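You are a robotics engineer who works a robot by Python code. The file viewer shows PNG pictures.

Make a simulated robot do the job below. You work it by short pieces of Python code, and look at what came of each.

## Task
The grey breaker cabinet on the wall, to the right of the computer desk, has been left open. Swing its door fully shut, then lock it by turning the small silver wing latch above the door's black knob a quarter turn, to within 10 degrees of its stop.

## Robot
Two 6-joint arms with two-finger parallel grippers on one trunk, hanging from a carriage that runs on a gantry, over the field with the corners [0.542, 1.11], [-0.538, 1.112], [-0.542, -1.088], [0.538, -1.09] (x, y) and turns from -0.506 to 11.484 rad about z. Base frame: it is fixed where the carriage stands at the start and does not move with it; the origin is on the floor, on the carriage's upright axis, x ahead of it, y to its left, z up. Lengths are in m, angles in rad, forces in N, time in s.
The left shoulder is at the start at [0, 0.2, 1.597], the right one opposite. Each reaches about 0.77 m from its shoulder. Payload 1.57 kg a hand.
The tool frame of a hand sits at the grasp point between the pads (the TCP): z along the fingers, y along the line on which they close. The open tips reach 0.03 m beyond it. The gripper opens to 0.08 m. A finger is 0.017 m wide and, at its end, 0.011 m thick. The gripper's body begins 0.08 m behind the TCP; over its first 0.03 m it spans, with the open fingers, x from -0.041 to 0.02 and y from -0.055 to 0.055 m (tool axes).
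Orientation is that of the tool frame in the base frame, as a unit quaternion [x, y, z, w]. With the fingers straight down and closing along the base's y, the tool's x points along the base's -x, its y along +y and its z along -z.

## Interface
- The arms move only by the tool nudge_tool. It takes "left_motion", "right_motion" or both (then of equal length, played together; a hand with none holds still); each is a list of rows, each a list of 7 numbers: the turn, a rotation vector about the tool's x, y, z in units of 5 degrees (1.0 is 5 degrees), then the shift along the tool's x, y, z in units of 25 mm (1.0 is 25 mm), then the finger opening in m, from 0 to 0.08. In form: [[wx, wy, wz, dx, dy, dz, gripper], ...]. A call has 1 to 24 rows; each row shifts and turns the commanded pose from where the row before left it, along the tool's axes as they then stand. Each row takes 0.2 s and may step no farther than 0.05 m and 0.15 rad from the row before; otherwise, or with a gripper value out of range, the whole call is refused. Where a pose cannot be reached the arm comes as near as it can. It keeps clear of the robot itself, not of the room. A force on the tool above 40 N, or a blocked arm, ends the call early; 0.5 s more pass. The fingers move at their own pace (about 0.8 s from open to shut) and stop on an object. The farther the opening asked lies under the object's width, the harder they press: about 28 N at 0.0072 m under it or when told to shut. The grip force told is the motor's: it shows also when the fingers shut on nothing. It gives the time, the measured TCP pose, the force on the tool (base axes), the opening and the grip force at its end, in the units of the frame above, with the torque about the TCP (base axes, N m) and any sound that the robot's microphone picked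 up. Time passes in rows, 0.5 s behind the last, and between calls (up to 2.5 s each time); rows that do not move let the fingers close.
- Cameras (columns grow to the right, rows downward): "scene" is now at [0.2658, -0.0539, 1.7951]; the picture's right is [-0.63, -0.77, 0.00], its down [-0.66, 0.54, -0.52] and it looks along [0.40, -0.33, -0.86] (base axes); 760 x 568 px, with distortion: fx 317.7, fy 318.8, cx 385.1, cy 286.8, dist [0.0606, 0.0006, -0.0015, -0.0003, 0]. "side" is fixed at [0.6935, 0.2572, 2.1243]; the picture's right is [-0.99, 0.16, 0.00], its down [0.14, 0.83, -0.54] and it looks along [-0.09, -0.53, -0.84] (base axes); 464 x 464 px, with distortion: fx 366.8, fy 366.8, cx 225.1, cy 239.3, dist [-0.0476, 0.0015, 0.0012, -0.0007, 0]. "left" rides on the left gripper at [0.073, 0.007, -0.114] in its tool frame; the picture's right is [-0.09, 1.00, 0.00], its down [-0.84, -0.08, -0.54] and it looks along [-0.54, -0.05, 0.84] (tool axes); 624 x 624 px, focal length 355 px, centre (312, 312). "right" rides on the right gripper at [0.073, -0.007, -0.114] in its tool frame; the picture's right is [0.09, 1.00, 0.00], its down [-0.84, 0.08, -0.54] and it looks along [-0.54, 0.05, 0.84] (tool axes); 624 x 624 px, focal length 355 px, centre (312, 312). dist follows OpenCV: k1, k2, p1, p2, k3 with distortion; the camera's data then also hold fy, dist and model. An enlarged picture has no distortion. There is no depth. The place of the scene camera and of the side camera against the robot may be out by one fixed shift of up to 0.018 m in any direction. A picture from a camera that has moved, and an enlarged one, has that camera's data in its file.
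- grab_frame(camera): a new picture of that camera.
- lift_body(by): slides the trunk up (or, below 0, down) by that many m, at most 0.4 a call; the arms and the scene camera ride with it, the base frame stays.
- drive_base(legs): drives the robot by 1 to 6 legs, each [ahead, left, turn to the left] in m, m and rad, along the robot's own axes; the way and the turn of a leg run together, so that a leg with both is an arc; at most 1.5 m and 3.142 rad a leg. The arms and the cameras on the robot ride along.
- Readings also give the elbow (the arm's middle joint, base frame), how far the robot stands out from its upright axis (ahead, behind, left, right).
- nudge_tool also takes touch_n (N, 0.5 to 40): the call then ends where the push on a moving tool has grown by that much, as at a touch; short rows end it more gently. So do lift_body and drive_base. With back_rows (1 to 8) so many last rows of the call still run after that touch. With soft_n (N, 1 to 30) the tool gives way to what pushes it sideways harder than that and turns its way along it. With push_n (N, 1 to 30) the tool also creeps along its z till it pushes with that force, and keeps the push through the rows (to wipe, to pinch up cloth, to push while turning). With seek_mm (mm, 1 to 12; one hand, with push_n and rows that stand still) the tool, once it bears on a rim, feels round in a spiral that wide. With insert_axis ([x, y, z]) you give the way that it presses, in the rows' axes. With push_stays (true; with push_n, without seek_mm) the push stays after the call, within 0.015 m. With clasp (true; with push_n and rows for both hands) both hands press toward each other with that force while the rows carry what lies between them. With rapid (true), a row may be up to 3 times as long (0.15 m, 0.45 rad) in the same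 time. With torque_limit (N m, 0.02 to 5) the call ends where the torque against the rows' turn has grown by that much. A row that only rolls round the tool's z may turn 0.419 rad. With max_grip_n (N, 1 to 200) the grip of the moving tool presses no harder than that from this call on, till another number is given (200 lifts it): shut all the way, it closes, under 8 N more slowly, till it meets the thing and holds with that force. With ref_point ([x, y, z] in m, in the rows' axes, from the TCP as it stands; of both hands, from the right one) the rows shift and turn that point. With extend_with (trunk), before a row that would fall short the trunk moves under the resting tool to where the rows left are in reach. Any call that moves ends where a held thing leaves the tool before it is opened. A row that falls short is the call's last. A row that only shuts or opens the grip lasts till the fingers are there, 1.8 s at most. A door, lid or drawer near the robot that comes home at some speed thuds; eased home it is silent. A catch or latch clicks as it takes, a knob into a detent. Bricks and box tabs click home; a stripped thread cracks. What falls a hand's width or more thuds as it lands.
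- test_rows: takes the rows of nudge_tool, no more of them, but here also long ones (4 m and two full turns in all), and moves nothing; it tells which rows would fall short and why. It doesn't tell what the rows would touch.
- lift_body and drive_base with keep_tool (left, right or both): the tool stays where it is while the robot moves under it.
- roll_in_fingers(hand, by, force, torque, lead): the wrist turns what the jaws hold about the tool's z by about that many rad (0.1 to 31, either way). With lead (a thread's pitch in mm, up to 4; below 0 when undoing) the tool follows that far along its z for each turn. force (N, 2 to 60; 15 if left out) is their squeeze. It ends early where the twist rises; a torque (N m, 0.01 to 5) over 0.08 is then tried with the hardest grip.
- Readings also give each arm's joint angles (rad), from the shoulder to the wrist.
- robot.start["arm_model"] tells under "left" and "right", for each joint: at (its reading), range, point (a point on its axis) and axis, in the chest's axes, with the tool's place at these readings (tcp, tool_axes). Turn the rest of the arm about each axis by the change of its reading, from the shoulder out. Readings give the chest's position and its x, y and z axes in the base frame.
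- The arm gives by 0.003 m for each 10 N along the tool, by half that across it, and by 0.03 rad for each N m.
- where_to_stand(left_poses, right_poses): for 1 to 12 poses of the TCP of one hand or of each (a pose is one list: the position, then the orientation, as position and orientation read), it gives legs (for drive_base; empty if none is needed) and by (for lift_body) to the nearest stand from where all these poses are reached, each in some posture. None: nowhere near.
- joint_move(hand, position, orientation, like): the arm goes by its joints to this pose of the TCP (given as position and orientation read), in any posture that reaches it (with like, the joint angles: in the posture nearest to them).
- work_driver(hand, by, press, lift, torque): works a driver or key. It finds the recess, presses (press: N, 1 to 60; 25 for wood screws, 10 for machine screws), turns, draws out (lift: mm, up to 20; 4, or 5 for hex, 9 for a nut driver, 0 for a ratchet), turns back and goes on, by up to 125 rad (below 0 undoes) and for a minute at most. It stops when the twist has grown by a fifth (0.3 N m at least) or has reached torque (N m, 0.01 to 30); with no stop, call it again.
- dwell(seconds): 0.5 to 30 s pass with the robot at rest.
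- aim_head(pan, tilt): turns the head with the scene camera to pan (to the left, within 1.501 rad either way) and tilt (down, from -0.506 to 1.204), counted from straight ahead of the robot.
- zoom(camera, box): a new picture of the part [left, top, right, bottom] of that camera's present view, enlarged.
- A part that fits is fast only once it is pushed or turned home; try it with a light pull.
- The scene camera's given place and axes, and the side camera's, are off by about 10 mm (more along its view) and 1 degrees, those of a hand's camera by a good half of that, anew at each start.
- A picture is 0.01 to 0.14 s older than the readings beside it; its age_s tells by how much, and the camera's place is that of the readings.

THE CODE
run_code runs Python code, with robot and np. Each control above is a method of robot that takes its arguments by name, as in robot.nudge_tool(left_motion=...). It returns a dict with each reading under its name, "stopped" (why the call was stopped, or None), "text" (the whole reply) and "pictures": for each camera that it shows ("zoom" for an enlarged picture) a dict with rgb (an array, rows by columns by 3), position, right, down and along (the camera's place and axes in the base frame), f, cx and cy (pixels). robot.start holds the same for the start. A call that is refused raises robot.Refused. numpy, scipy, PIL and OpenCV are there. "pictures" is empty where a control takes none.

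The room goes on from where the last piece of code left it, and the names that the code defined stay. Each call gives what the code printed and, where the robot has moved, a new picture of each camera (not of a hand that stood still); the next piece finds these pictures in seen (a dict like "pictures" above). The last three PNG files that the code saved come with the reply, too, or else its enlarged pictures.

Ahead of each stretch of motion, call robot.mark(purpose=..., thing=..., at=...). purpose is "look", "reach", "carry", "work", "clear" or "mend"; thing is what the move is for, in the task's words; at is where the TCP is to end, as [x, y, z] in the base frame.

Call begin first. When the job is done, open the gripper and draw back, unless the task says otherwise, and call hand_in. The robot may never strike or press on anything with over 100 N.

Request:
begin()

```text
The code runs in /workdir/runs/start0.
time: 0.0
left_position: [0.3206, 0.1994, 1.0006]
left_orientation: [0.0, 0.969, 0.0, 0.248]
left_ft_force: [0.0, 0.5, -0.2]
left_wrist_torque: [-0.05, 0.0, -0.02]
left_width: 0.08
left_gripper_force: 0.0
left_joint angles: [0.0, -0.124, 0.0, 1.424, 0.0, -0.799, 0.0]
left_elbow: [-0.0049, 0.1987, 1.2935]
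right_position: [0.3085, -0.4469, 1.0012]
right_orientation: [0.0, 1.0, 0.0, 0.0]
right_ft_force: [-1.1, 0.8, -0.3]
right_wrist_torque: [0.01, 0.01, -0.01]
right_width: 0.0798
right_gripper_force: 0.1
right_joint angles: [0.677, 0.7, 0.0, 0.26, 0.0, -0.96, -0.677]
right_elbow: [0.1721, -0.3367, 1.3874]
trunk travel left (down, up): [-0.597, 0.039]
robot x, y, heading: [0.0008, 0.0022, -0.001]
stands out: [0.358, 0.094, 0.263, 0.501]
chest position: [-0.0009, -0.0006, 1.5971]
chest axes: [[1.0, 0.0, 0.0], [0.0, 1.0, 0.0], [0.0, 0.0, 1.0]]
head pan, tilt: [-0.686, 1.026]
at 0 s; pictures: scene, right, left, side
```

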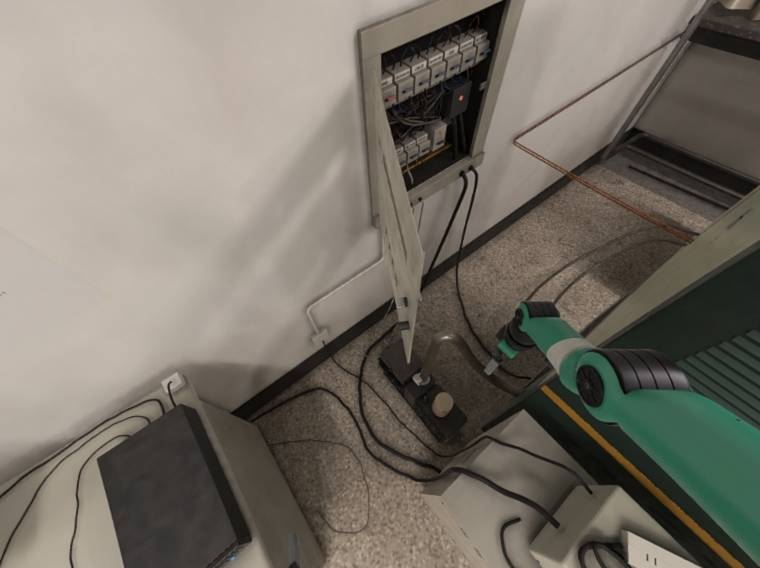

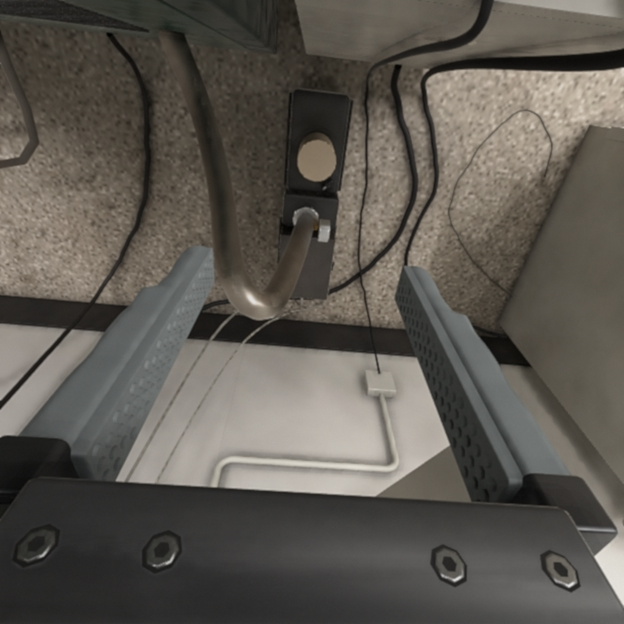

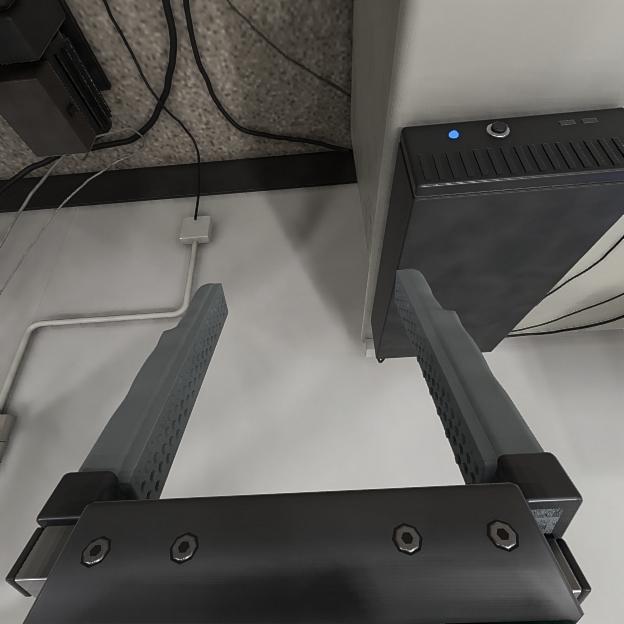

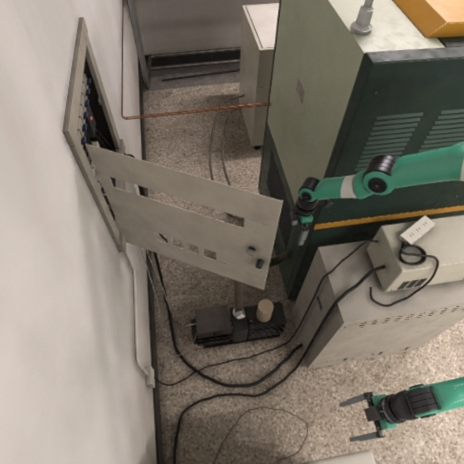

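```python
import numpy as np, json
from PIL import Image
print(robot.start.keys())
for k,v in robot.start.items():
    if k not in('pictures','text'): print(k, v)
for k,v in robot.start['pictures'].items():
    print(k, {a:(b if a!='rgb' else b.shape) for a,b in v.items()})
z1=robot.zoom(camera='side',box=[200,180,310,290])
z2=robot.zoom(camera='scene',box=[340,240,470,370])
z3=robot.zoom(camera='side',box=[40,0,300,300])
for z in (z1,z2,z3):
    print({a:(b if a!='rgb' else b.shape) for a,b in z['pictures']['zoom'].items()})
```

```text
dict_keys(['stopped', 'text', 'time', 'left_position', 'left_orientation', 'left_ft_force', 'left_wrist_torque', 'left_width', 'left_gripper_force', 'left_joint angles', 'left_elbow', 'right_position', 'right_orientation', 'right_ft_force', 'right_wrist_torque', 'right_width', 'right_gripper_force', 'right_joint angles', 'right_elbow', 'trunk travel left (down, up)', 'robot x, y, heading', 'stands out', 'chest position', 'chest axes', 'head pan, tilt', 'pictures', 'arm_model'])
stopped None
time 0.0
left_position [0.3206, 0.1994, 1.0006]
left_orientation [0.0, 0.969, 0.0, 0.248]
left_ft_force [0.0, 0.5, -0.2]
left_wrist_torque [-0.05, 0.0, -0.02]
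left_width 0.08
left_gripper_force 0.0
left_joint angles [0.0, -0.124, 0.0, 1.424, 0.0, -0.799, 0.0]
left_elbow [-0.0049, 0.1987, 1.2935]
right_position [0.3085, -0.4469, 1.0012]
right_orientation [0.0, 1.0, 0.0, 0.0]
right_ft_force [-1.1, 0.8, -0.3]
right_wrist_torque [0.01, 0.01, -0.01]
right_width 0.0798
right_gripper_force 0.1
right_joint angles [0.677, 0.7, 0.0, 0.26, 0.0, -0.96, -0.677]
right_elbow [0.1721, -0.3367, 1.3874]
trunk travel left (down, up) [-0.597, 0.039]
robot x, y, heading [0.0008, 0.0022, -0.001]
stands out [0.358, 0.094, 0.263, 0.501]
chest position [-0.0009, -0.0006, 1.5971]
chest axes [[1.0, 0.0, 0.0], [0.0, 1.0, 0.0], [0.0, 0.0, 1.0]]
head pan, tilt [-0.686, 1.026]
arm_model {'left': {'at': [0.00017, -0.12462, 0.0, 1.42384, 0.00017, -0.79901, -0.00035], 'range': [[-1.8675, 1.8675], [-1.15192, 2.16421], [0.0, 0.0], [0.03491, 2.56563], [-2.86234, 2.86234], [-0.95993, 2.00713], [-3.00197, 3.00197]], 'point': [[0.0, 0.1996, 0.0952], [0.0, 0.1996, 0.0], [-0.0113, 0.1996, -0.0901], [-0.0045, 0.1996, -0.3047], [0.059, 0.1996, -0.3571], [0.213, 0.1996, -0.4], [0.2466, 0.1996, -0.4614]], 'axis': [[0.0, 0.0, 1.0], [0.0001, -1.0, 0.0], [0.0, 0.0, 0.0], [0.0001, -1.0, 0.0], [-0.9633, -0.0001, 0.2683], [0.0002, -1.0, 0.0002], [-0.4795, 0.0001, 0.8775]], 'slides': [False, False, False, False, False, False, False], 'tcp': [0.3209, 0.1996, -0.5974], 'tool_axes': [[-0.8775, 0.0001, -0.4795], [0.0001, 1.0, 0.0], [0.4795, -0.0001, -0.8775]]}, 'right': {'at': [0.67684, 0.70058, 0.0, 0.25953, 0.00017, -0.95993, -0.67684], 'range': [[-1.8675, 1.8675], [-1.15192, 2.16421], [0.0, 0.0], [0.03491, 2.56563], [-2.86234, 2.86234], [-0.95993, 2.00713], [-3.00197, 3.00197]], 'point': [[0.0, -0.1996, 0.0952], [0.0, -0.1996, 0.0], [0.0457, -0.2363, -0.0694], [0.1722, -0.3379, -0.21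], [0.2053, -0.3645, -0.2805], [0.3074, -0.4465, -0.3722], [0.3074, -0.4465, -0.4422]], 'axis': [[0.0, 0.0, -1.0], [-0.6263, -0.7796, 0.0], [0.0, 0.0, 0.0], [-0.6263, -0.7796, 0.0], [0.6387, -0.5131, -0.5734], [-0.6263, -0.7796, -0.0001], [0.0002, 0.0, -1.0]], 'slides': [False, False, False, False, False, False, False], 'tcp': [0.3074, -0.4465, -0.5972], 'tool_axes': [[-1.0, 0.0, -0.0002], [0.0, 1.0, 0.0], [0.0002, 0.0, -1.0]]}}
scene {'position': array([ 0.2658, -0.0539,  1.7951]), 'right': array([-0.6336, -0.7736,  0.    ]), 'down': array([-0.662 ,  0.5422, -0.5175]), 'along': array([ 0.4003, -0.3279, -0.8557]), 'f': 317.7, 'cx': 385.1, 'cy': 286.8, 'fy': 318.8, 'dist': array([ 0.0606,  0.0006, -0.0015, -0.0003,  0.    ]), 'model': 'radial', 'age_s': 0.025, 'rgb': (568, 760, 3)}
right {'position': array([ 0.2349, -0.4521,  1.1136]), 'right': array([-9.100e-02,  9.958e-01, -7.000e-04]), 'down': array([0.8366, 0.0768, 0.5424]), 'along': array([ 0.5402,  0.0488, -0.8402]), 'f': 355.2, 'cx': 312.0, 'cy': 312.0, 'age_s': 0.028, 'rgb': (624, 624, 3)}
left {'position': array([0.2033, 0.2062, 1.0655]), 'right': array([0.0803, 0.9957, 0.0448]), 'down': array([ 0.4746, -0.0777,  0.8767]), 'along': array([ 0.8765, -0.0492, -0.4788]), 'f': 355.2, 'cx': 312.0, 'cy': 312.0, 'age_s': 0.02, 'rgb': (624, 624, 3)}
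side {'position': array([0.6935, 0.2572, 2.1243]), 'right': array([-0.9864,  0.1643,  0.    ]), 'down': array([ 0.1387,  0.8328, -0.5358]), 'along': array([-0.088 , -0.5286, -0.8443]), 'f': 366.8, 'cx': 225.1, 'cy': 239.3, 'fy': 366.8, 'dist': array([-0.0476,  0.0015,  0.0012, -0.0007,  0.    ]), 'model': 'radial', 'age_s': 0.086, 'rgb': (464, 464, 3)}
{'position': array([0.6935, 0.2572, 2.1243]), 'right': array([-0.9864,  0.1643,  0.    ]), 'down': array([ 0.1387,  0.8328, -0.5358]), 'along': array([-0.088 , -0.5286, -0.8443]), 'f': 1540.3, 'cx': 105.5, 'cy': 250.3, 'age_s': 0.086, 'rgb': (464, 464, 3)}
{'position': array([ 0.2658, -0.0539,  1.7951]), 'right': array([-0.6336, -0.7736,  0.    ]), 'down': array([-0.662 ,  0.5422, -0.5175]), 'along': array([ 0.4003, -0.3279, -0.8557]), 'f': 1397.4, 'cx': 292.9, 'cy': 204.7, 'age_s': 0.025, 'rgb': (568, 760, 3)}
{'position': array([0.6935, 0.2572, 2.1243]), 'right': array([-0.9864,  0.1643,  0.    ]), 'down': array([ 0.1387,  0.8328, -0.5358]), 'along': array([-0.088 , -0.5286, -0.8443]), 'f': 549.8, 'cx': 317.8, 'cy': 372.0, 'age_s': 0.086, 'rgb': (464, 464, 3)}
at 0 s; pictures: 002_zoom.png, 003_zoom.png, 004_zoom.png
```

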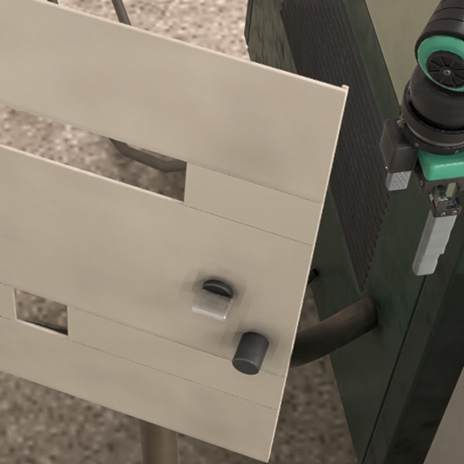

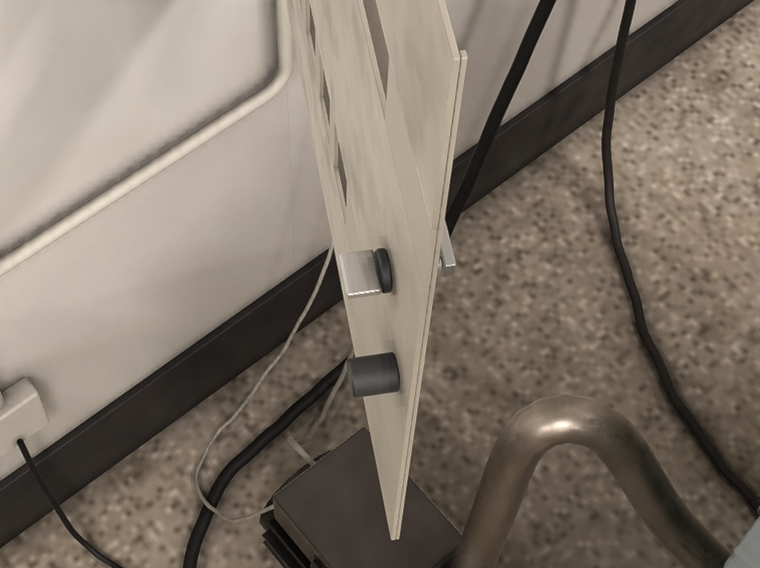

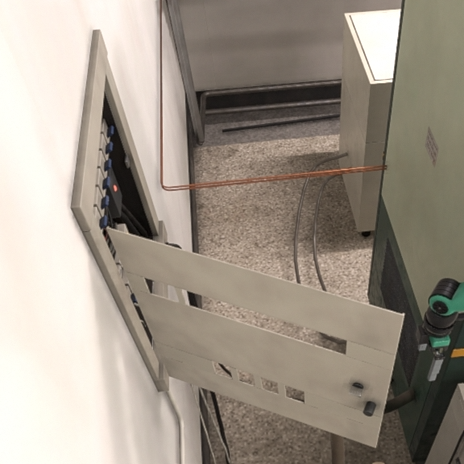

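```python
import cv2
def ray(p,u,v):
    f=p['f']; fy=p.get('fy',f)
    if 'dist' in p:
        K=np.array([[f,0,p['cx']],[0,fy,p['cy']],[0,0,1]])
        x,y=cv2.undistortPoints(np.array([[[u,v]]],float),K,np.array(p['dist']))[0,0]
    else:
        x,y=(u-p['cx'])/f,(v-p['cy'])/fy
    d=x*np.array(p['right'])+y*np.array(p['down'])+np.array(p['along'])
    return np.array(p['position']),d/np.linalg.norm(d)
def tri(*obs):
    A=np.zeros((3,3));b=np.zeros(3);rs=[]
    for p,u,v in obs:
        o,d=ray(p,u,v);M=np.eye(3)-np.outer(d,d);A+=M;b+=M@o;rs.append((o,M))
    X=np.linalg.solve(A,b)
    return X,[round(float(np.linalg.norm(M@(X-o))),4) for o,M in rs]
def proj(p,X):
    d=np.array(X)-p['position'];x,y,z=d@p['right'],d@p['down'],d@p['along']
    x/=z;y/=z
    if 'dist' in p:
        k1,k2,p1,p2,k3=p['dist'];r2=x*x+y*y;s=1+k1*r2+k2*r2*r2
        x,y=x*s+2*p1*x*y+p2*(r2+2*x*x),y*s+p1*(r2+2*y*y)+2*p2*x*y
    return np.array([p['f']*x+p['cx'],p.get('fy',p['f'])*y+p['cy']])
Z1,Z2,Z3=[z['pictures']['zoom'] for z in (z1,z2,z3)]
np.set_printoptions(precision=4,suppress=True)
print('top',tri((Z1,344,88),(Z2,459,58)))
print('bot',tri((Z1,268,461),(Z2,394,539)))
print('knob tip',tri((Z1,246,361),(Z2,352,378)))
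print('latch tip',tri((Z1,210,310),(Z2,343,275)))
print('latch base',tri((Z1,218,289),(Z2,384,270)))
z4=robot.zoom(camera='scene',box=[330,0,550,240])
z5=robot.zoom(camera='side',box=[50,110,170,270])
z6=robot.zoom(camera='side',box=[50,0,170,160])
Z4,Z5,Z6=[z['pictures']['zoom'] for z in (z4,z5,z6)]
```

```text
top (array([ 0.4591, -0.2867,  1.4012]), [0.0013, 0.0013])
bot (array([ 0.4539, -0.2969,  0.8502]), [0.0023, 0.0023])
knob tip (array([ 0.4938, -0.2832,  1.0743]), [0.0006, 0.0006])
latch tip (array([ 0.5228, -0.2984,  1.1357]), [0.001, 0.001])
latch base (array([ 0.5126, -0.3185,  1.1313]), [0.0017, 0.0017])
at 0 s; pictures: 005_zoom.png, 006_zoom.png, 007_zoom.png
```

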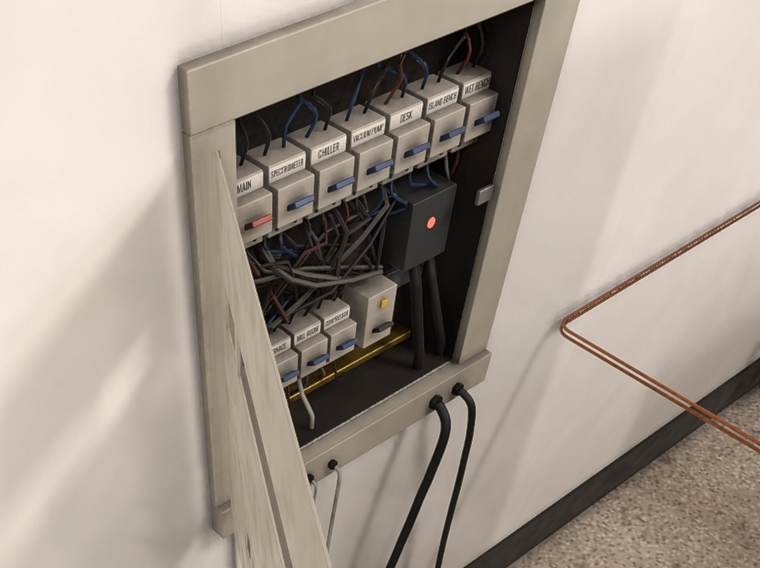

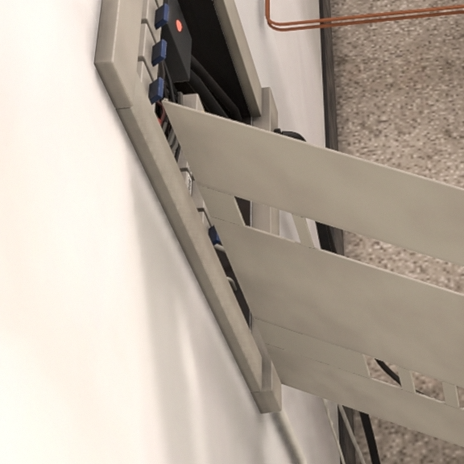

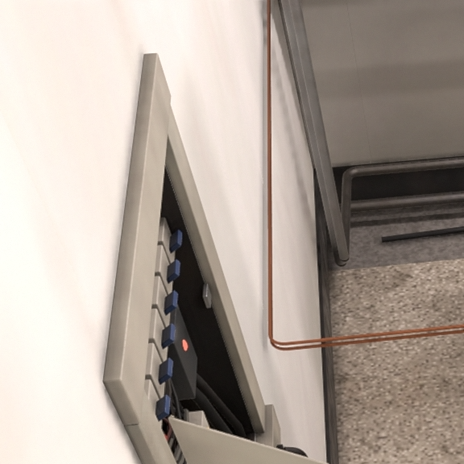

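```python
print('hinge top',tri((Z4,219,151),(Z5,164,100)))
print('frame TL front',tri((Z4,186,70),(Z5,112,62)))
print('frame TL back',tri((Z4,178,66),(Z5,95,62)))
print('frame BL front',tri((Z4,221,538),(Z5,280,411)))
print('frame BR top front',tri((Z4,491,353),(Z5,274,90)))
print('catch',tri((Z4,485,194),(Z6,207,295)))
print('pipe corner',tri((Z4,564,324),(Z6,274,345)))
print('red light',tri((Z4,431,223),(Z6,185,345)))
S=robot.start['pictures']
print('right TCP in scene', proj(S['scene'],robot.start['right_position']),'side',proj(S['side'],robot.start['right_position']), 'left in side',proj(S['side'],robot.start['left_position']))
za=robot.zoom(camera='scene',box=[440,270,600,400])
zb=robot.zoom(camera='side',box=[240,0,464,300])
zc=robot.zoom(camera='scene',box=[480,0,760,330])
```

```text
hinge top (array([ 0.9583, -0.5888,  1.3873]), [0.0026, 0.0026])
frame TL front (array([ 0.9846, -0.5724,  1.4529]), [0.0028, 0.0028])
frame TL back (array([ 1.0008, -0.5756,  1.4513]), [0.0037, 0.0037])
frame BL front (array([ 0.9799, -0.587 ,  0.7883]), [0.0003, 0.0003])
frame BR top front (array([ 0.9617, -1.1991,  0.8611]), [0.0037, 0.0037])
catch (array([ 0.9982, -1.1162,  1.1552]), [0.0005, 0.0005])
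pipe corner (array([ 0.9776, -1.4569,  0.7961]), [0.0062, 0.0062])
red light (array([ 1.0409, -1.0572,  1.1155]), [0.0012, 0.0012])
right TCP in scene [492.62   352.7595] side [296.4575 229.043 ] left in side [352.6886 418.4195]
at 0 s; pictures: 008_zoom.png, 009_zoom.png, 010_zoom.png
```

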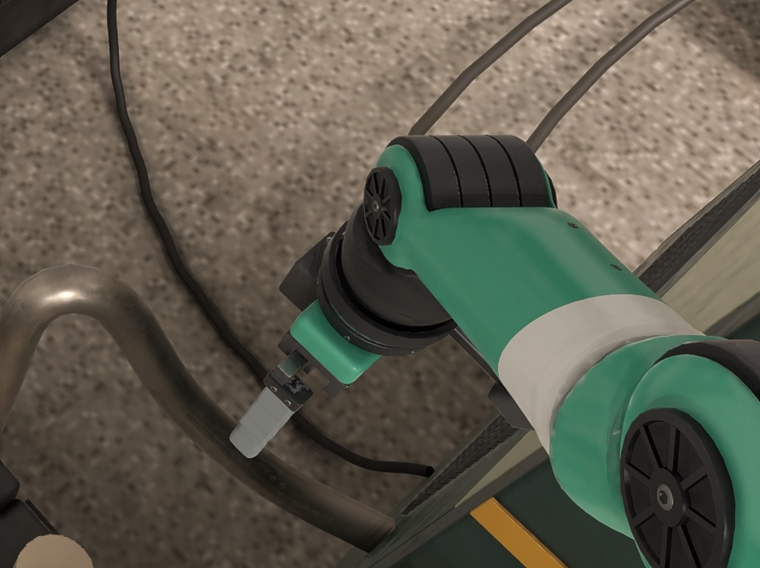

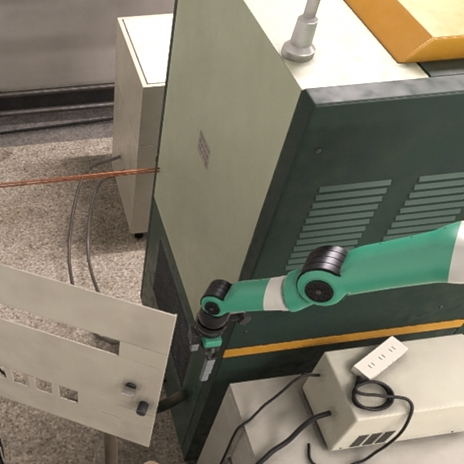

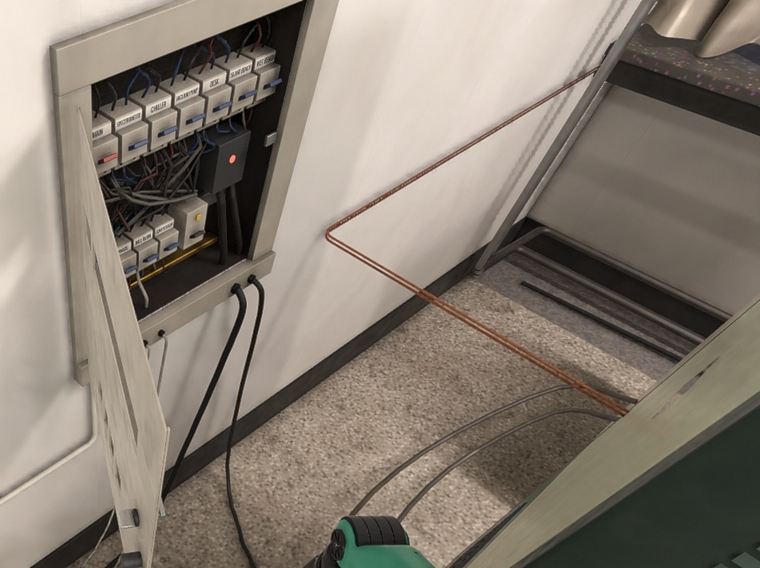

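```python
ZA,ZB,ZC=[z['pictures']['zoom'] for z in (za,zb,zc)]
def onz(p,u,v,z):
    o,d=ray(p,u,v);return o+d*(z-o[2])/d[2]
def onx(p,u,v,x):
    o,d=ray(p,u,v);return o+d*(x-o[0])/d[0]
def ony(p,u,v,y):
    o,d=ray(p,u,v);return o+d*(y-o[1])/d[1]
print('machine floor corner',onz(ZB,188,462,0), onz(S['scene'],483,425,0))
print('machine far floor corner',onz(ZB,143,303,0))
print('yellow stripe left',tri((ZB,224,353),(S['scene'],544,388)))
print('pipe entry',tri((ZB,157,171),(ZC,628,410)))
for y in(-0.65,-0.7,-0.75): print('top corner',ony(ZB,303,90,y))
for x in(0.25,0.3,0.35): print('top corner',onx(ZB,303,90,x))
Image.fromarray(S['side']['rgb']).resize((1160,1160),Image.LANCZOS).save('side.png')
Image.fromarray(S['scene']['rgb']).resize((1520,1136),Image.LANCZOS).save('scene.png')
```

```text
machine floor corner [ 0.1452 -0.5666  0.    ] [ 0.1408 -0.6057 -0.    ]
machine far floor corner [ 0.147  -1.4371  0.    ]
yellow stripe left (array([ 0.1478, -0.5918,  0.7749]), [0.002, 0.002])
pipe entry (array([ 0.1592, -1.4227,  0.8163]), [0.0167, 0.0167])
top corner [ 0.1429 -0.65    1.5518]
top corner [ 0.1125 -0.7     1.5202]
top corner [ 0.0822 -0.75    1.4886]
top corner [ 0.25   -0.4735  1.6631]
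top corner [ 0.3    -0.3911  1.7151]
top corner [ 0.35   -0.3088  1.7671]
at 0 s; pictures: side.png, scene.png
```

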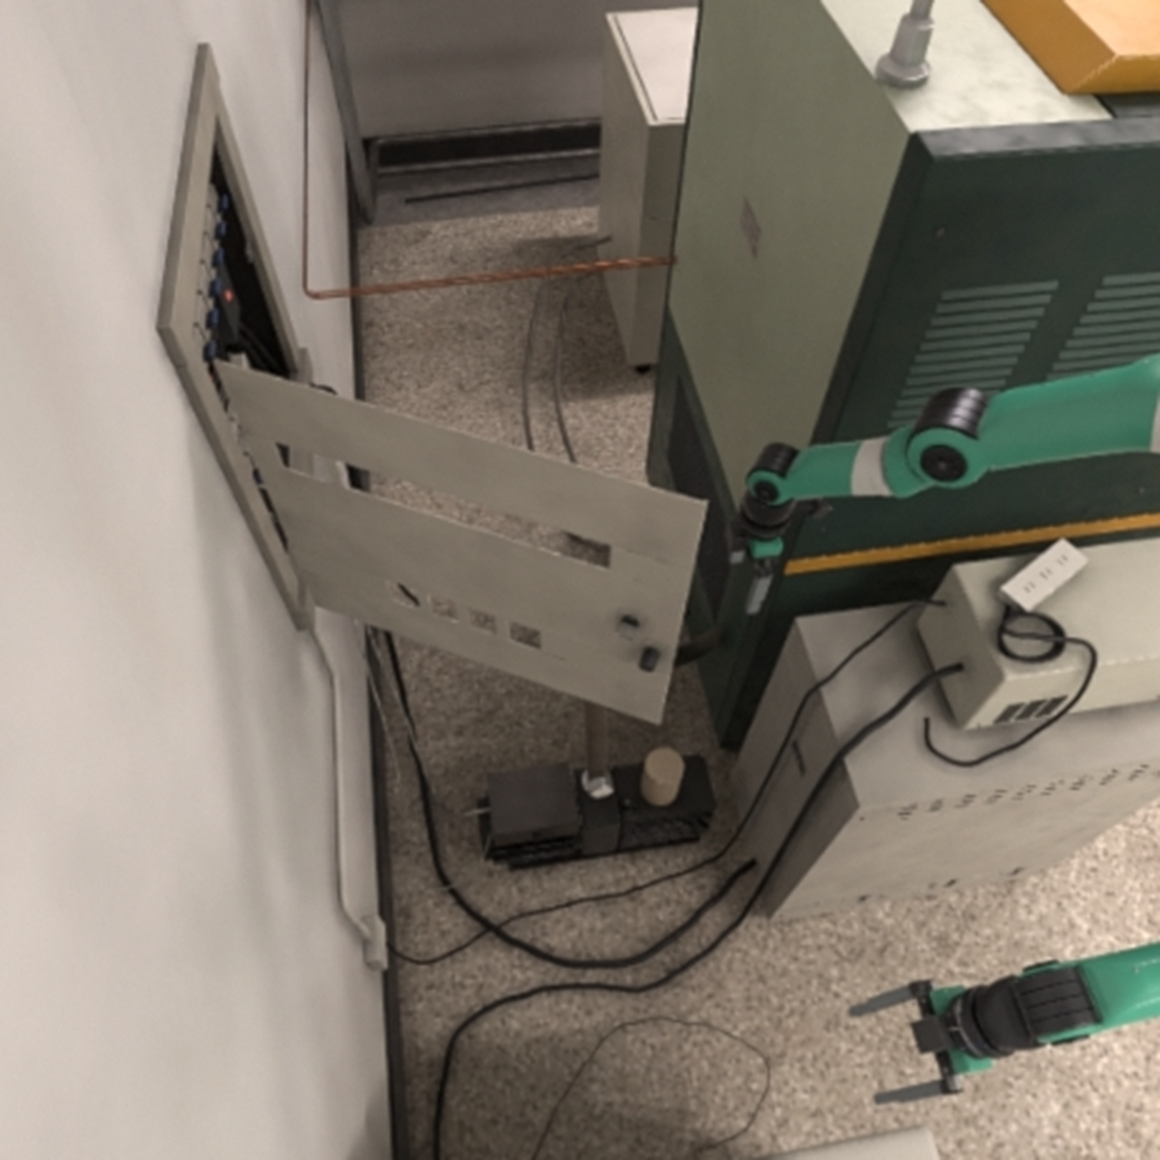

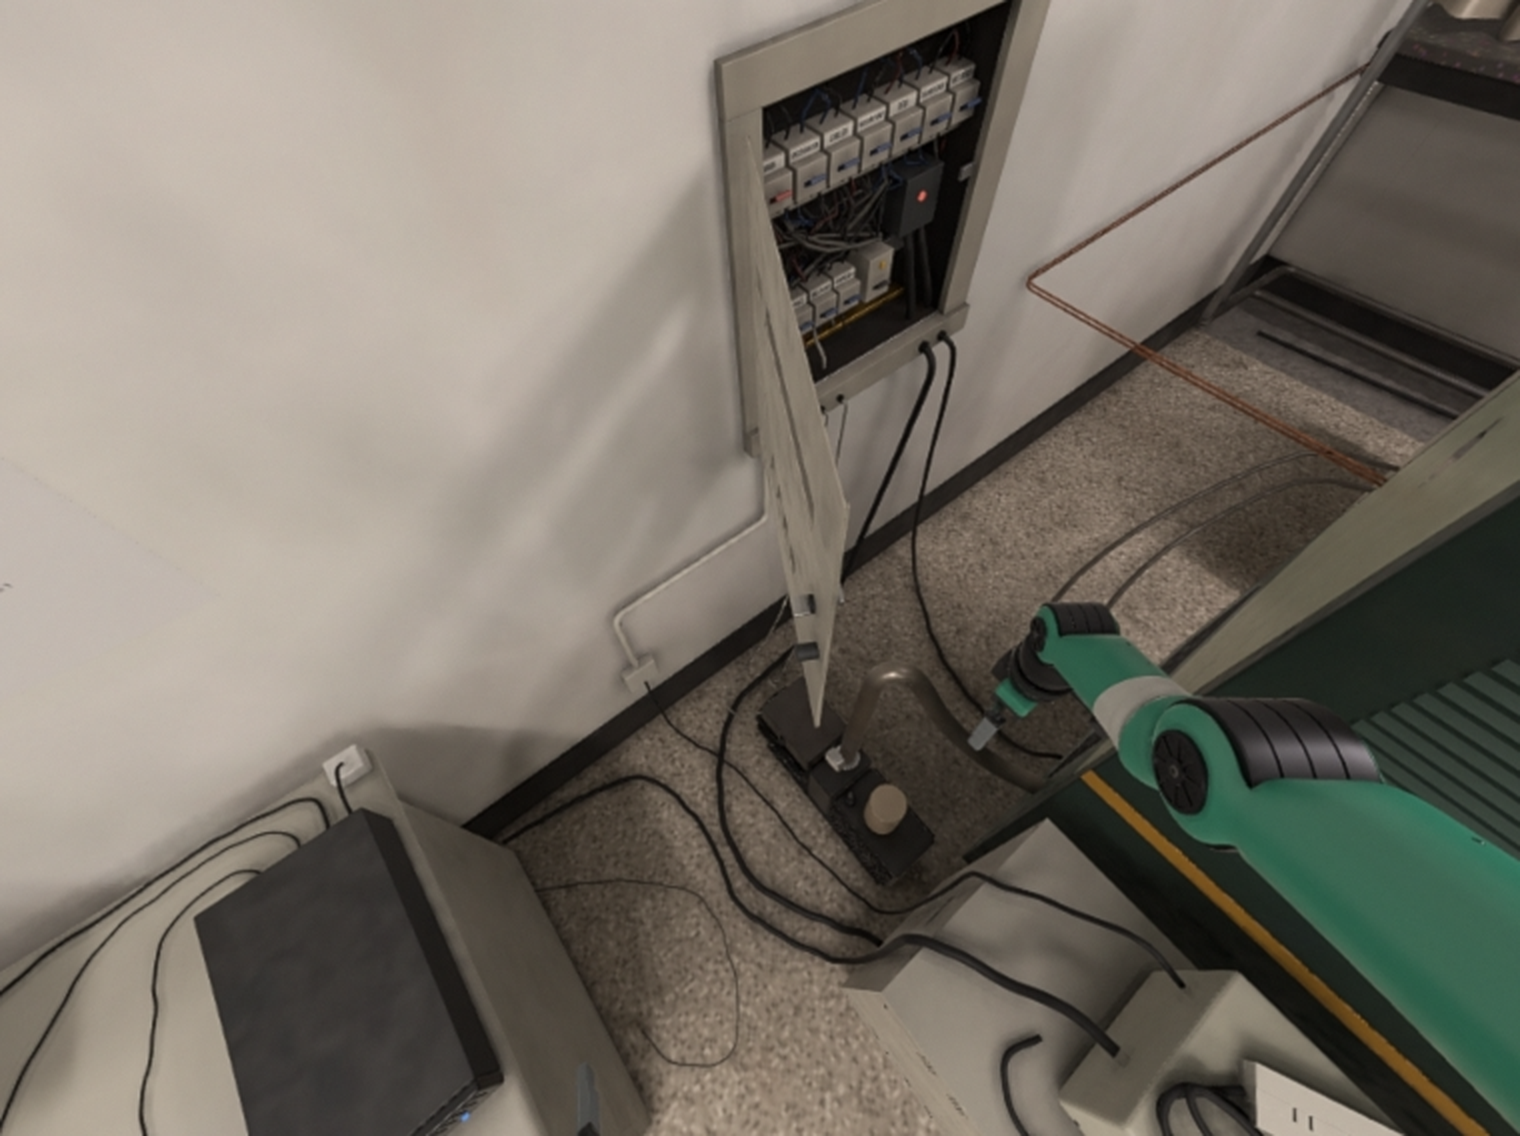

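```python
zd=robot.zoom(camera='scene',box=[385,280,435,340])
ze=robot.zoom(camera='side',box=[235,232,280,277])
zf=robot.zoom(camera='scene',box=[460,65,505,110])
ZD,ZE,ZF=[z['pictures']['zoom'] for z in (zd,ze,zf)]
```

```text
at 0 s; pictures: 011_zoom.png, 012_zoom.png, 013_zoom.png
```

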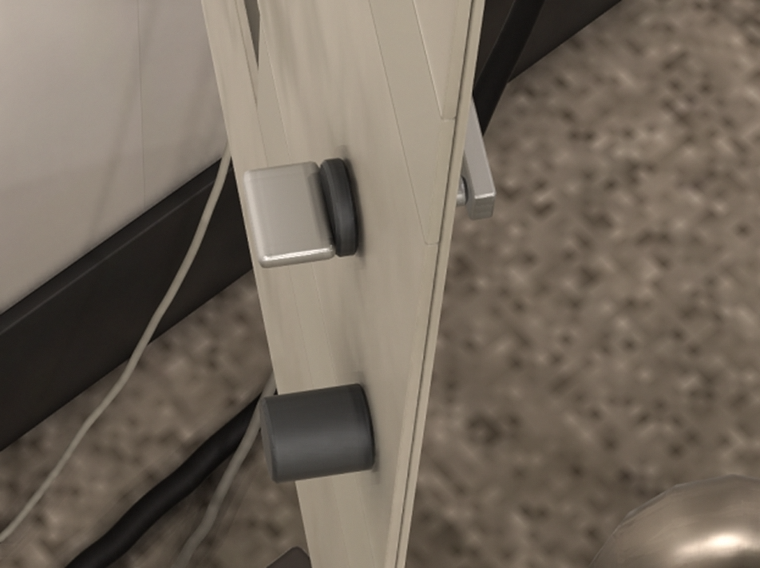

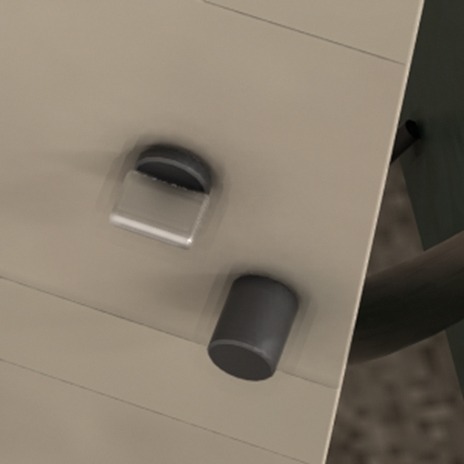

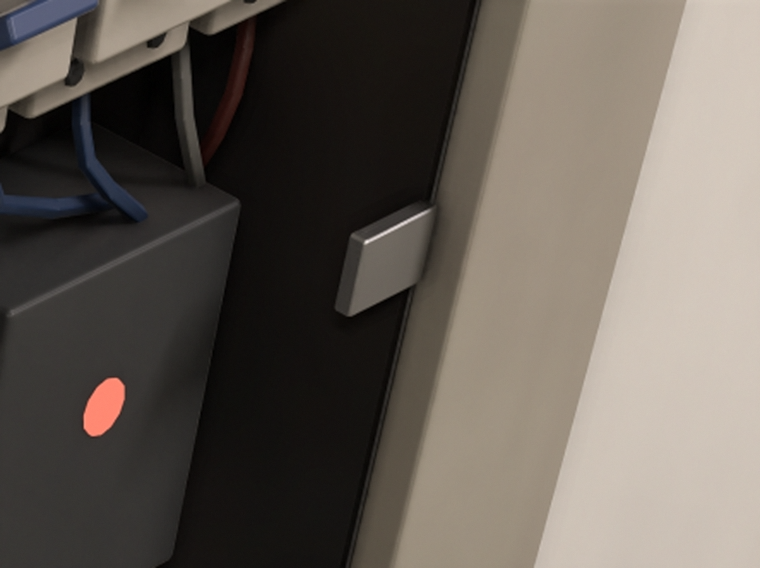

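```python
H=np.array([0.958,-0.589]); E=np.array([0.4565,-0.292])
dd=(E-H)/np.linalg.norm(E-H); nn=np.array([dd[1],-dd[0]]); print('len',np.linalg.norm(E-H),'ang',np.degrees(np.arctan2(dd[1],dd[0])),nn)
def ondoor(p,u,v,off=0):
    o,d=ray(p,u,v); t=(off-(o[:2]-H)@nn)/(d[:2]@nn); X=o+t*d
    return np.array([(X[:2]-H)@dd,X[2]])
for nm,(p,u,v) in dict(top=(Z1,344,88),bot=(Z1,268,461),slot_top=(Z1,187,162),slot_bot=(Z1,184,201),slot_top_h=(Z5,192,183),slot_bot_h=(Z5,212,217),win_top=(Z1,67,305),win_bot=(Z1,68,334),hinge_top=(Z5,164,100),hinge_bot=(Z5,282,383),latch=(ZE,174,168),knob=(ZE,266,297)).items():
    print(nm,ondoor(p,u,v))
rp=np.array(robot.start['right_position'])
for s in(1,-1):
    X=rp+[0,s*0.0455,-0.03]; print('R tip',s,proj(Z1,X),proj(ZA,X))
from scipy.spatial.transform import Rotation as Rot
lp=np.array(robot.start['left_position']);RL=Rot.from_quat(robot.start['left_orientation']).as_matrix()
for s in(1,-1):
    X=lp+RL@[0,s*0.0455,0.03]; print('L tip',s,proj(S['side'],X)*2.5,proj(S['scene'],X)*2)
print('wing corners',tri((ZD,246,170),(ZE,111,215)),tri((ZD,262,264),(ZE,190,243)))
print('knob face',tri((ZD,268,438),(ZE,242,360)))
# computer on the desk
print('pc',tri((S['scene'],249,539),(S['left'],411,183)),tri((S['scene'],183,405),(S['left'],382,357)))
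```

```text
len 0.5828475358101808 ang 149.3649930455674 [0.5096 0.8604]
top [0.5831 1.3923]
bot [0.5849 0.8585]
slot_top [0.4886 1.2683]
slot_bot [0.4885 1.221 ]
slot_top_h [-0.0102  1.2669]
slot_bot_h [-0.0023  1.214 ]
win_top [0.3945 1.0172]
win_bot [0.3943 0.9678]
hinge_top [0.0006 1.3908]
hinge_bot [-0.0044  0.8557]
latch [0.5206 1.1205]
knob [0.5558 1.061 ]
R tip 1 [414.0604 268.4228] [202.7419 425.757 ]
R tip -1 [387.0798 184.6409] [302.9043 333.6128]
L tip 1 [ 875.8946 1094.5379] [ 478.6389 1147.8869]
L tip -1 [ 850.5244 1009.5591] [ 566.3217 1064.2501]
wing corners (array([ 0.5348, -0.3064,  1.1316]), [0.0021, 0.0021]) (array([ 0.5128, -0.2931,  1.1302]), [0.0017, 0.0017])
knob face (array([ 0.4948, -0.282 ,  1.0711]), [0.0025, 0.0025])
pc (array([0.3834, 0.2576, 0.8672]), [0.0127, 0.0127]) (array([0.77  , 0.2744, 0.8478]), [0.014, 0.014])
at 0 s; pictures: none, as the robot has not moved
```

```python
def Zm(cam,box):
    return robot.zoom(camera=cam,box=box)['pictures']['zoom']
Y1=Zm('scene',[265,280,465,450])
Y2=Zm('side',[125,285,305,464])
Y3=Zm('side',[325,380,395,450])
```

```text
at 0 s; pictures: 014_zoom.png, 015_zoom.png, 016_zoom.png
```

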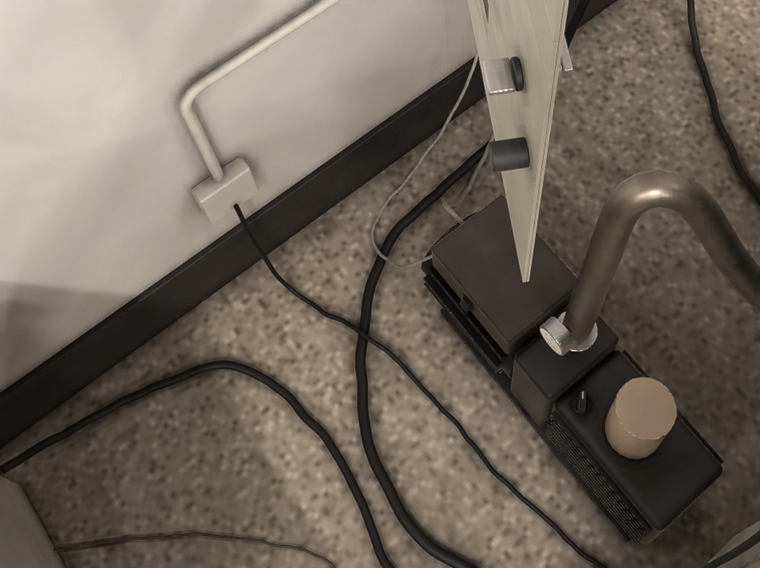

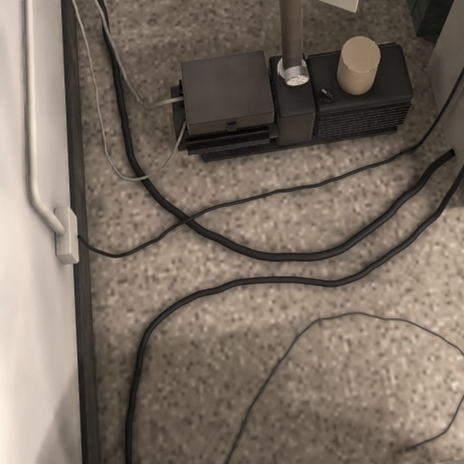

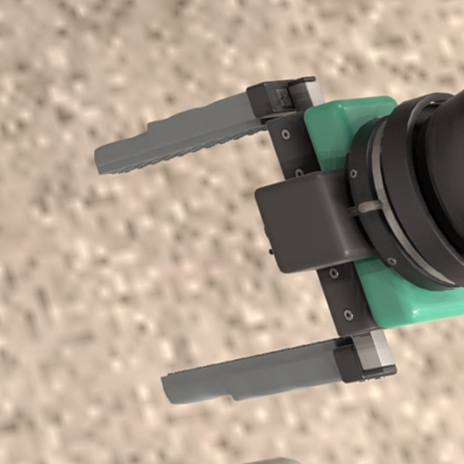

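```python
Y4=Zm('scene',[265,515,325,568])
Y5=Zm('side',[275,200,335,260])
Y6=Zm('scene',[470,335,530,385])
```

```text
at 0 s; pictures: 017_zoom.png, 018_zoom.png, 019_zoom.png
```

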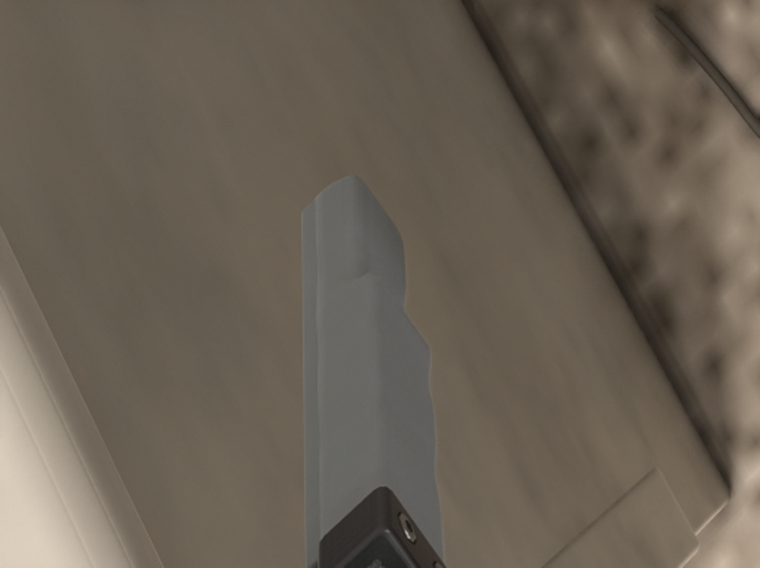

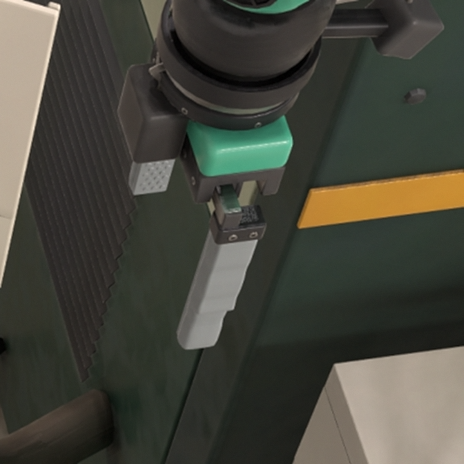

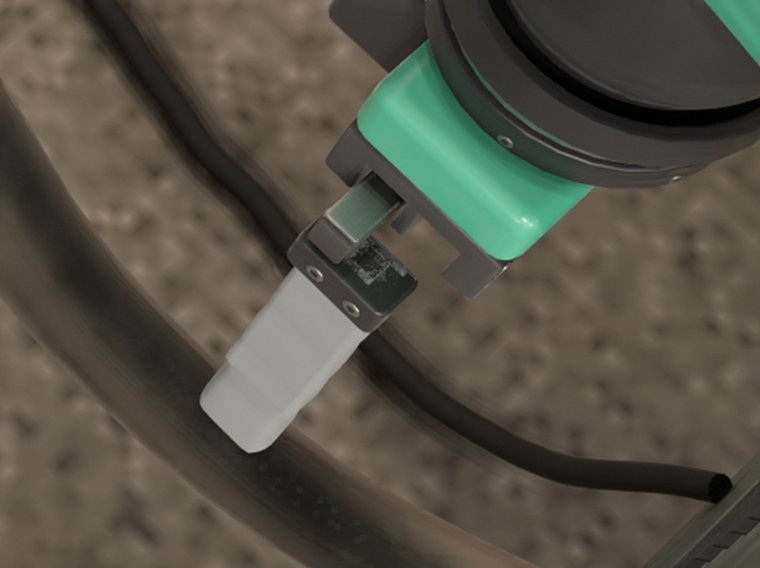

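```python
from scipy.optimize import least_squares
def corr(p,c):
    q=dict(p); R=Rot.from_rotvec(c[:3]).as_matrix()
    for k in('right','down','along'): q[k]=R@np.array(p[k])
    q['position']=np.array(p['position'])+c[3:]; return q
SR,SL=S['right'],S['left']
known=[('side',Y5,197,346,rp+[0,0.049,-0.03]),('scene',Y6,227,432,rp+[0,0.049,-0.03]),('side',Y5,148,192,rp+[0,-0.04,-0.03]),
 ('side',Y3,97,162,lp+RL@[0,-0.0455,0.03]),('scene',Y4,335,190,lp+RL@[-0.004,-0.0455,0.03]),('side',Y3,167,391,lp+RL@[0,0.0455,0.03])]
pts=dict(
 filt=[('scene',Y1,645,408),('side',Y2,361,53),('right',SR,316,160)],
 jb=[('scene',Y1,237,206),('side',Y2,78,237),('right',SR,379,372),('left',SL,196,218)],
 bend=[('scene',Y1,186,100),('side',Y2,33,195),('right',SR,394,466),('left',SL,186,313)],
 cross=[('scene',Y1,363,333),('side',Y2,186,220),('left',SL,165,106),('right',SR,361,268)],
 top=[('side',Z1,344,88),('scene',Z2,459,58)],bot=[('side',Z1,268,461),('scene',Z2,394,539)],
 htop=[('scene',Z4,219,151),('side',Z5,164,100)],fTL=[('scene',Z4,186,70),('side',Z5,112,62)],fBL=[('scene',Z4,221,538),('side',Z5,280,411)],
 fBR=[('scene',Z4,491,353),('side',Z5,274,90)],keeper=[('scene',ZF,388,260),('side',Z6,207,295)],red=[('scene',Z4,431,223),('side',Z6,185,345)],
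 w1=[('scene',ZD,246,170),('side',ZE,111,215)],w2=[('scene',ZD,262,264),('side',ZE,190,243)],knob=[('scene',ZD,268,438),('side',ZE,242,360)],
 stripe=[('side',ZB,224,353),('scene',S['scene'],544,388)])
cams=['scene','side','right','left']; names=list(pts)
x0=np.concatenate([np.zeros(24)]+[tri(*[o[1:] for o in pts[n]])[0] for n in names])
def res(x):
    C={c:x[6*i:6*i+6] for i,c in enumerate(cams)}; P={n:x[24+3*i:27+3*i] for i,n in enumerate(names)}; r=[]
    for c in cams:
        s=1 if c in('scene','side') else .55
        r+=list(C[c][:3]/(0.012*s))+list(C[c][3:]/(0.011*s))
    for c,p,u,v,X in known: r+=list((proj(corr(p,C[c]),X)-[u,v])/p['f']/0.003)
    for n in names:
        for c,p,u,v in pts[n]: r+=list((proj(corr(p,C[c]),P[n])-[u,v])/p['f']/(0.002 if p['f']>600 else 0.004))
    r+=list((P['top'][:2]-P['bot'][:2])/0.002)+[(P['top'][2]-P['htop'][2])/0.002]+list((P['fTL'][1:2]-P['fBL'][1:2])/0.004)+[P['cross'][2]/0.01-1]
    return np.array(r)
sol=least_squares(res,x0); x=sol.x; print('cost',sol.cost,len(sol.fun)-len(x))
CC={c:x[6*i:6*i+6] for i,c in enumerate(cams)}; PP={n:x[24+3*i:27+3*i] for i,n in enumerate(names)}
for c in cams: print(c,CC[c])
for n in names: print(n,PP[n])
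H=PP['htop'][:2]; E=PP['top'][:2]; dd=(E-H)/np.linalg.norm(E-H); nn=np.array([dd[1],-dd[0]]); print('len',np.linalg.norm(E-H),'ang',np.degrees(np.arctan2(dd[1],dd[0])),nn)
for nm,(p,u,v) in dict(slot_top=(Z1,187,162),slot_bot=(Z1,184,201),win_top=(Z1,67,305),latch=(ZE,174,168),knob=(ZE,266,297)).items():
    print(nm,ondoor(corr(p,CC['side']),u,v))
print('machine top',onx(corr(ZB,CC['side']),303,90,PP['stripe'][0]+0.005))
```

```text
cost 18.424685728408214 47
scene [ 0.0055 -0.0223  0.014  -0.0008  0.0057  0.0049]
side [-0.0014  0.0013  0.0099 -0.0017  0.0005 -0.0043]
right [-0.0009 -0.0056  0.0054  0.0021  0.006  -0.0044]
left [-0.0008  0.01   -0.0021 -0.0065  0.0007 -0.0002]
filt [ 0.3703 -0.4265  0.3428]
jb [ 0.9659 -0.1696  0.2873]
bend [ 0.9882 -0.1732  0.5953]
cross [ 0.772  -0.2307  0.0097]
top [ 0.4675 -0.2739  1.4157]
bot [ 0.4673 -0.2734  0.9059]
htop [ 0.9526 -0.5537  1.4153]
fTL [ 0.9779 -0.5385  1.4784]
fBL [ 0.9686 -0.538   0.8599]
fBR [ 0.9571 -1.1176  0.9275]
keeper [ 0.9948 -1.0527  1.1954]
red [ 1.0337 -0.9927  1.1611]
w1 [ 0.5428 -0.2862  1.1649]
w2 [ 0.5213 -0.2736  1.1632]
knob [ 0.5043 -0.2622  1.1088]
stripe [ 0.1846 -0.5437  0.8529]
len 0.5599907669637489 ang 150.02433686396793 [0.4996 0.8662]
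slot_top [0.4688 1.2975]
slot_bot [0.4688 1.2521]
win_top [0.3786 1.057 ]
latch [0.4997 1.1557]
knob [0.5336 1.0986]
machine top [ 0.1896 -0.5882  1.5916]
at 0 s; pictures: none, as the robot has not moved
```

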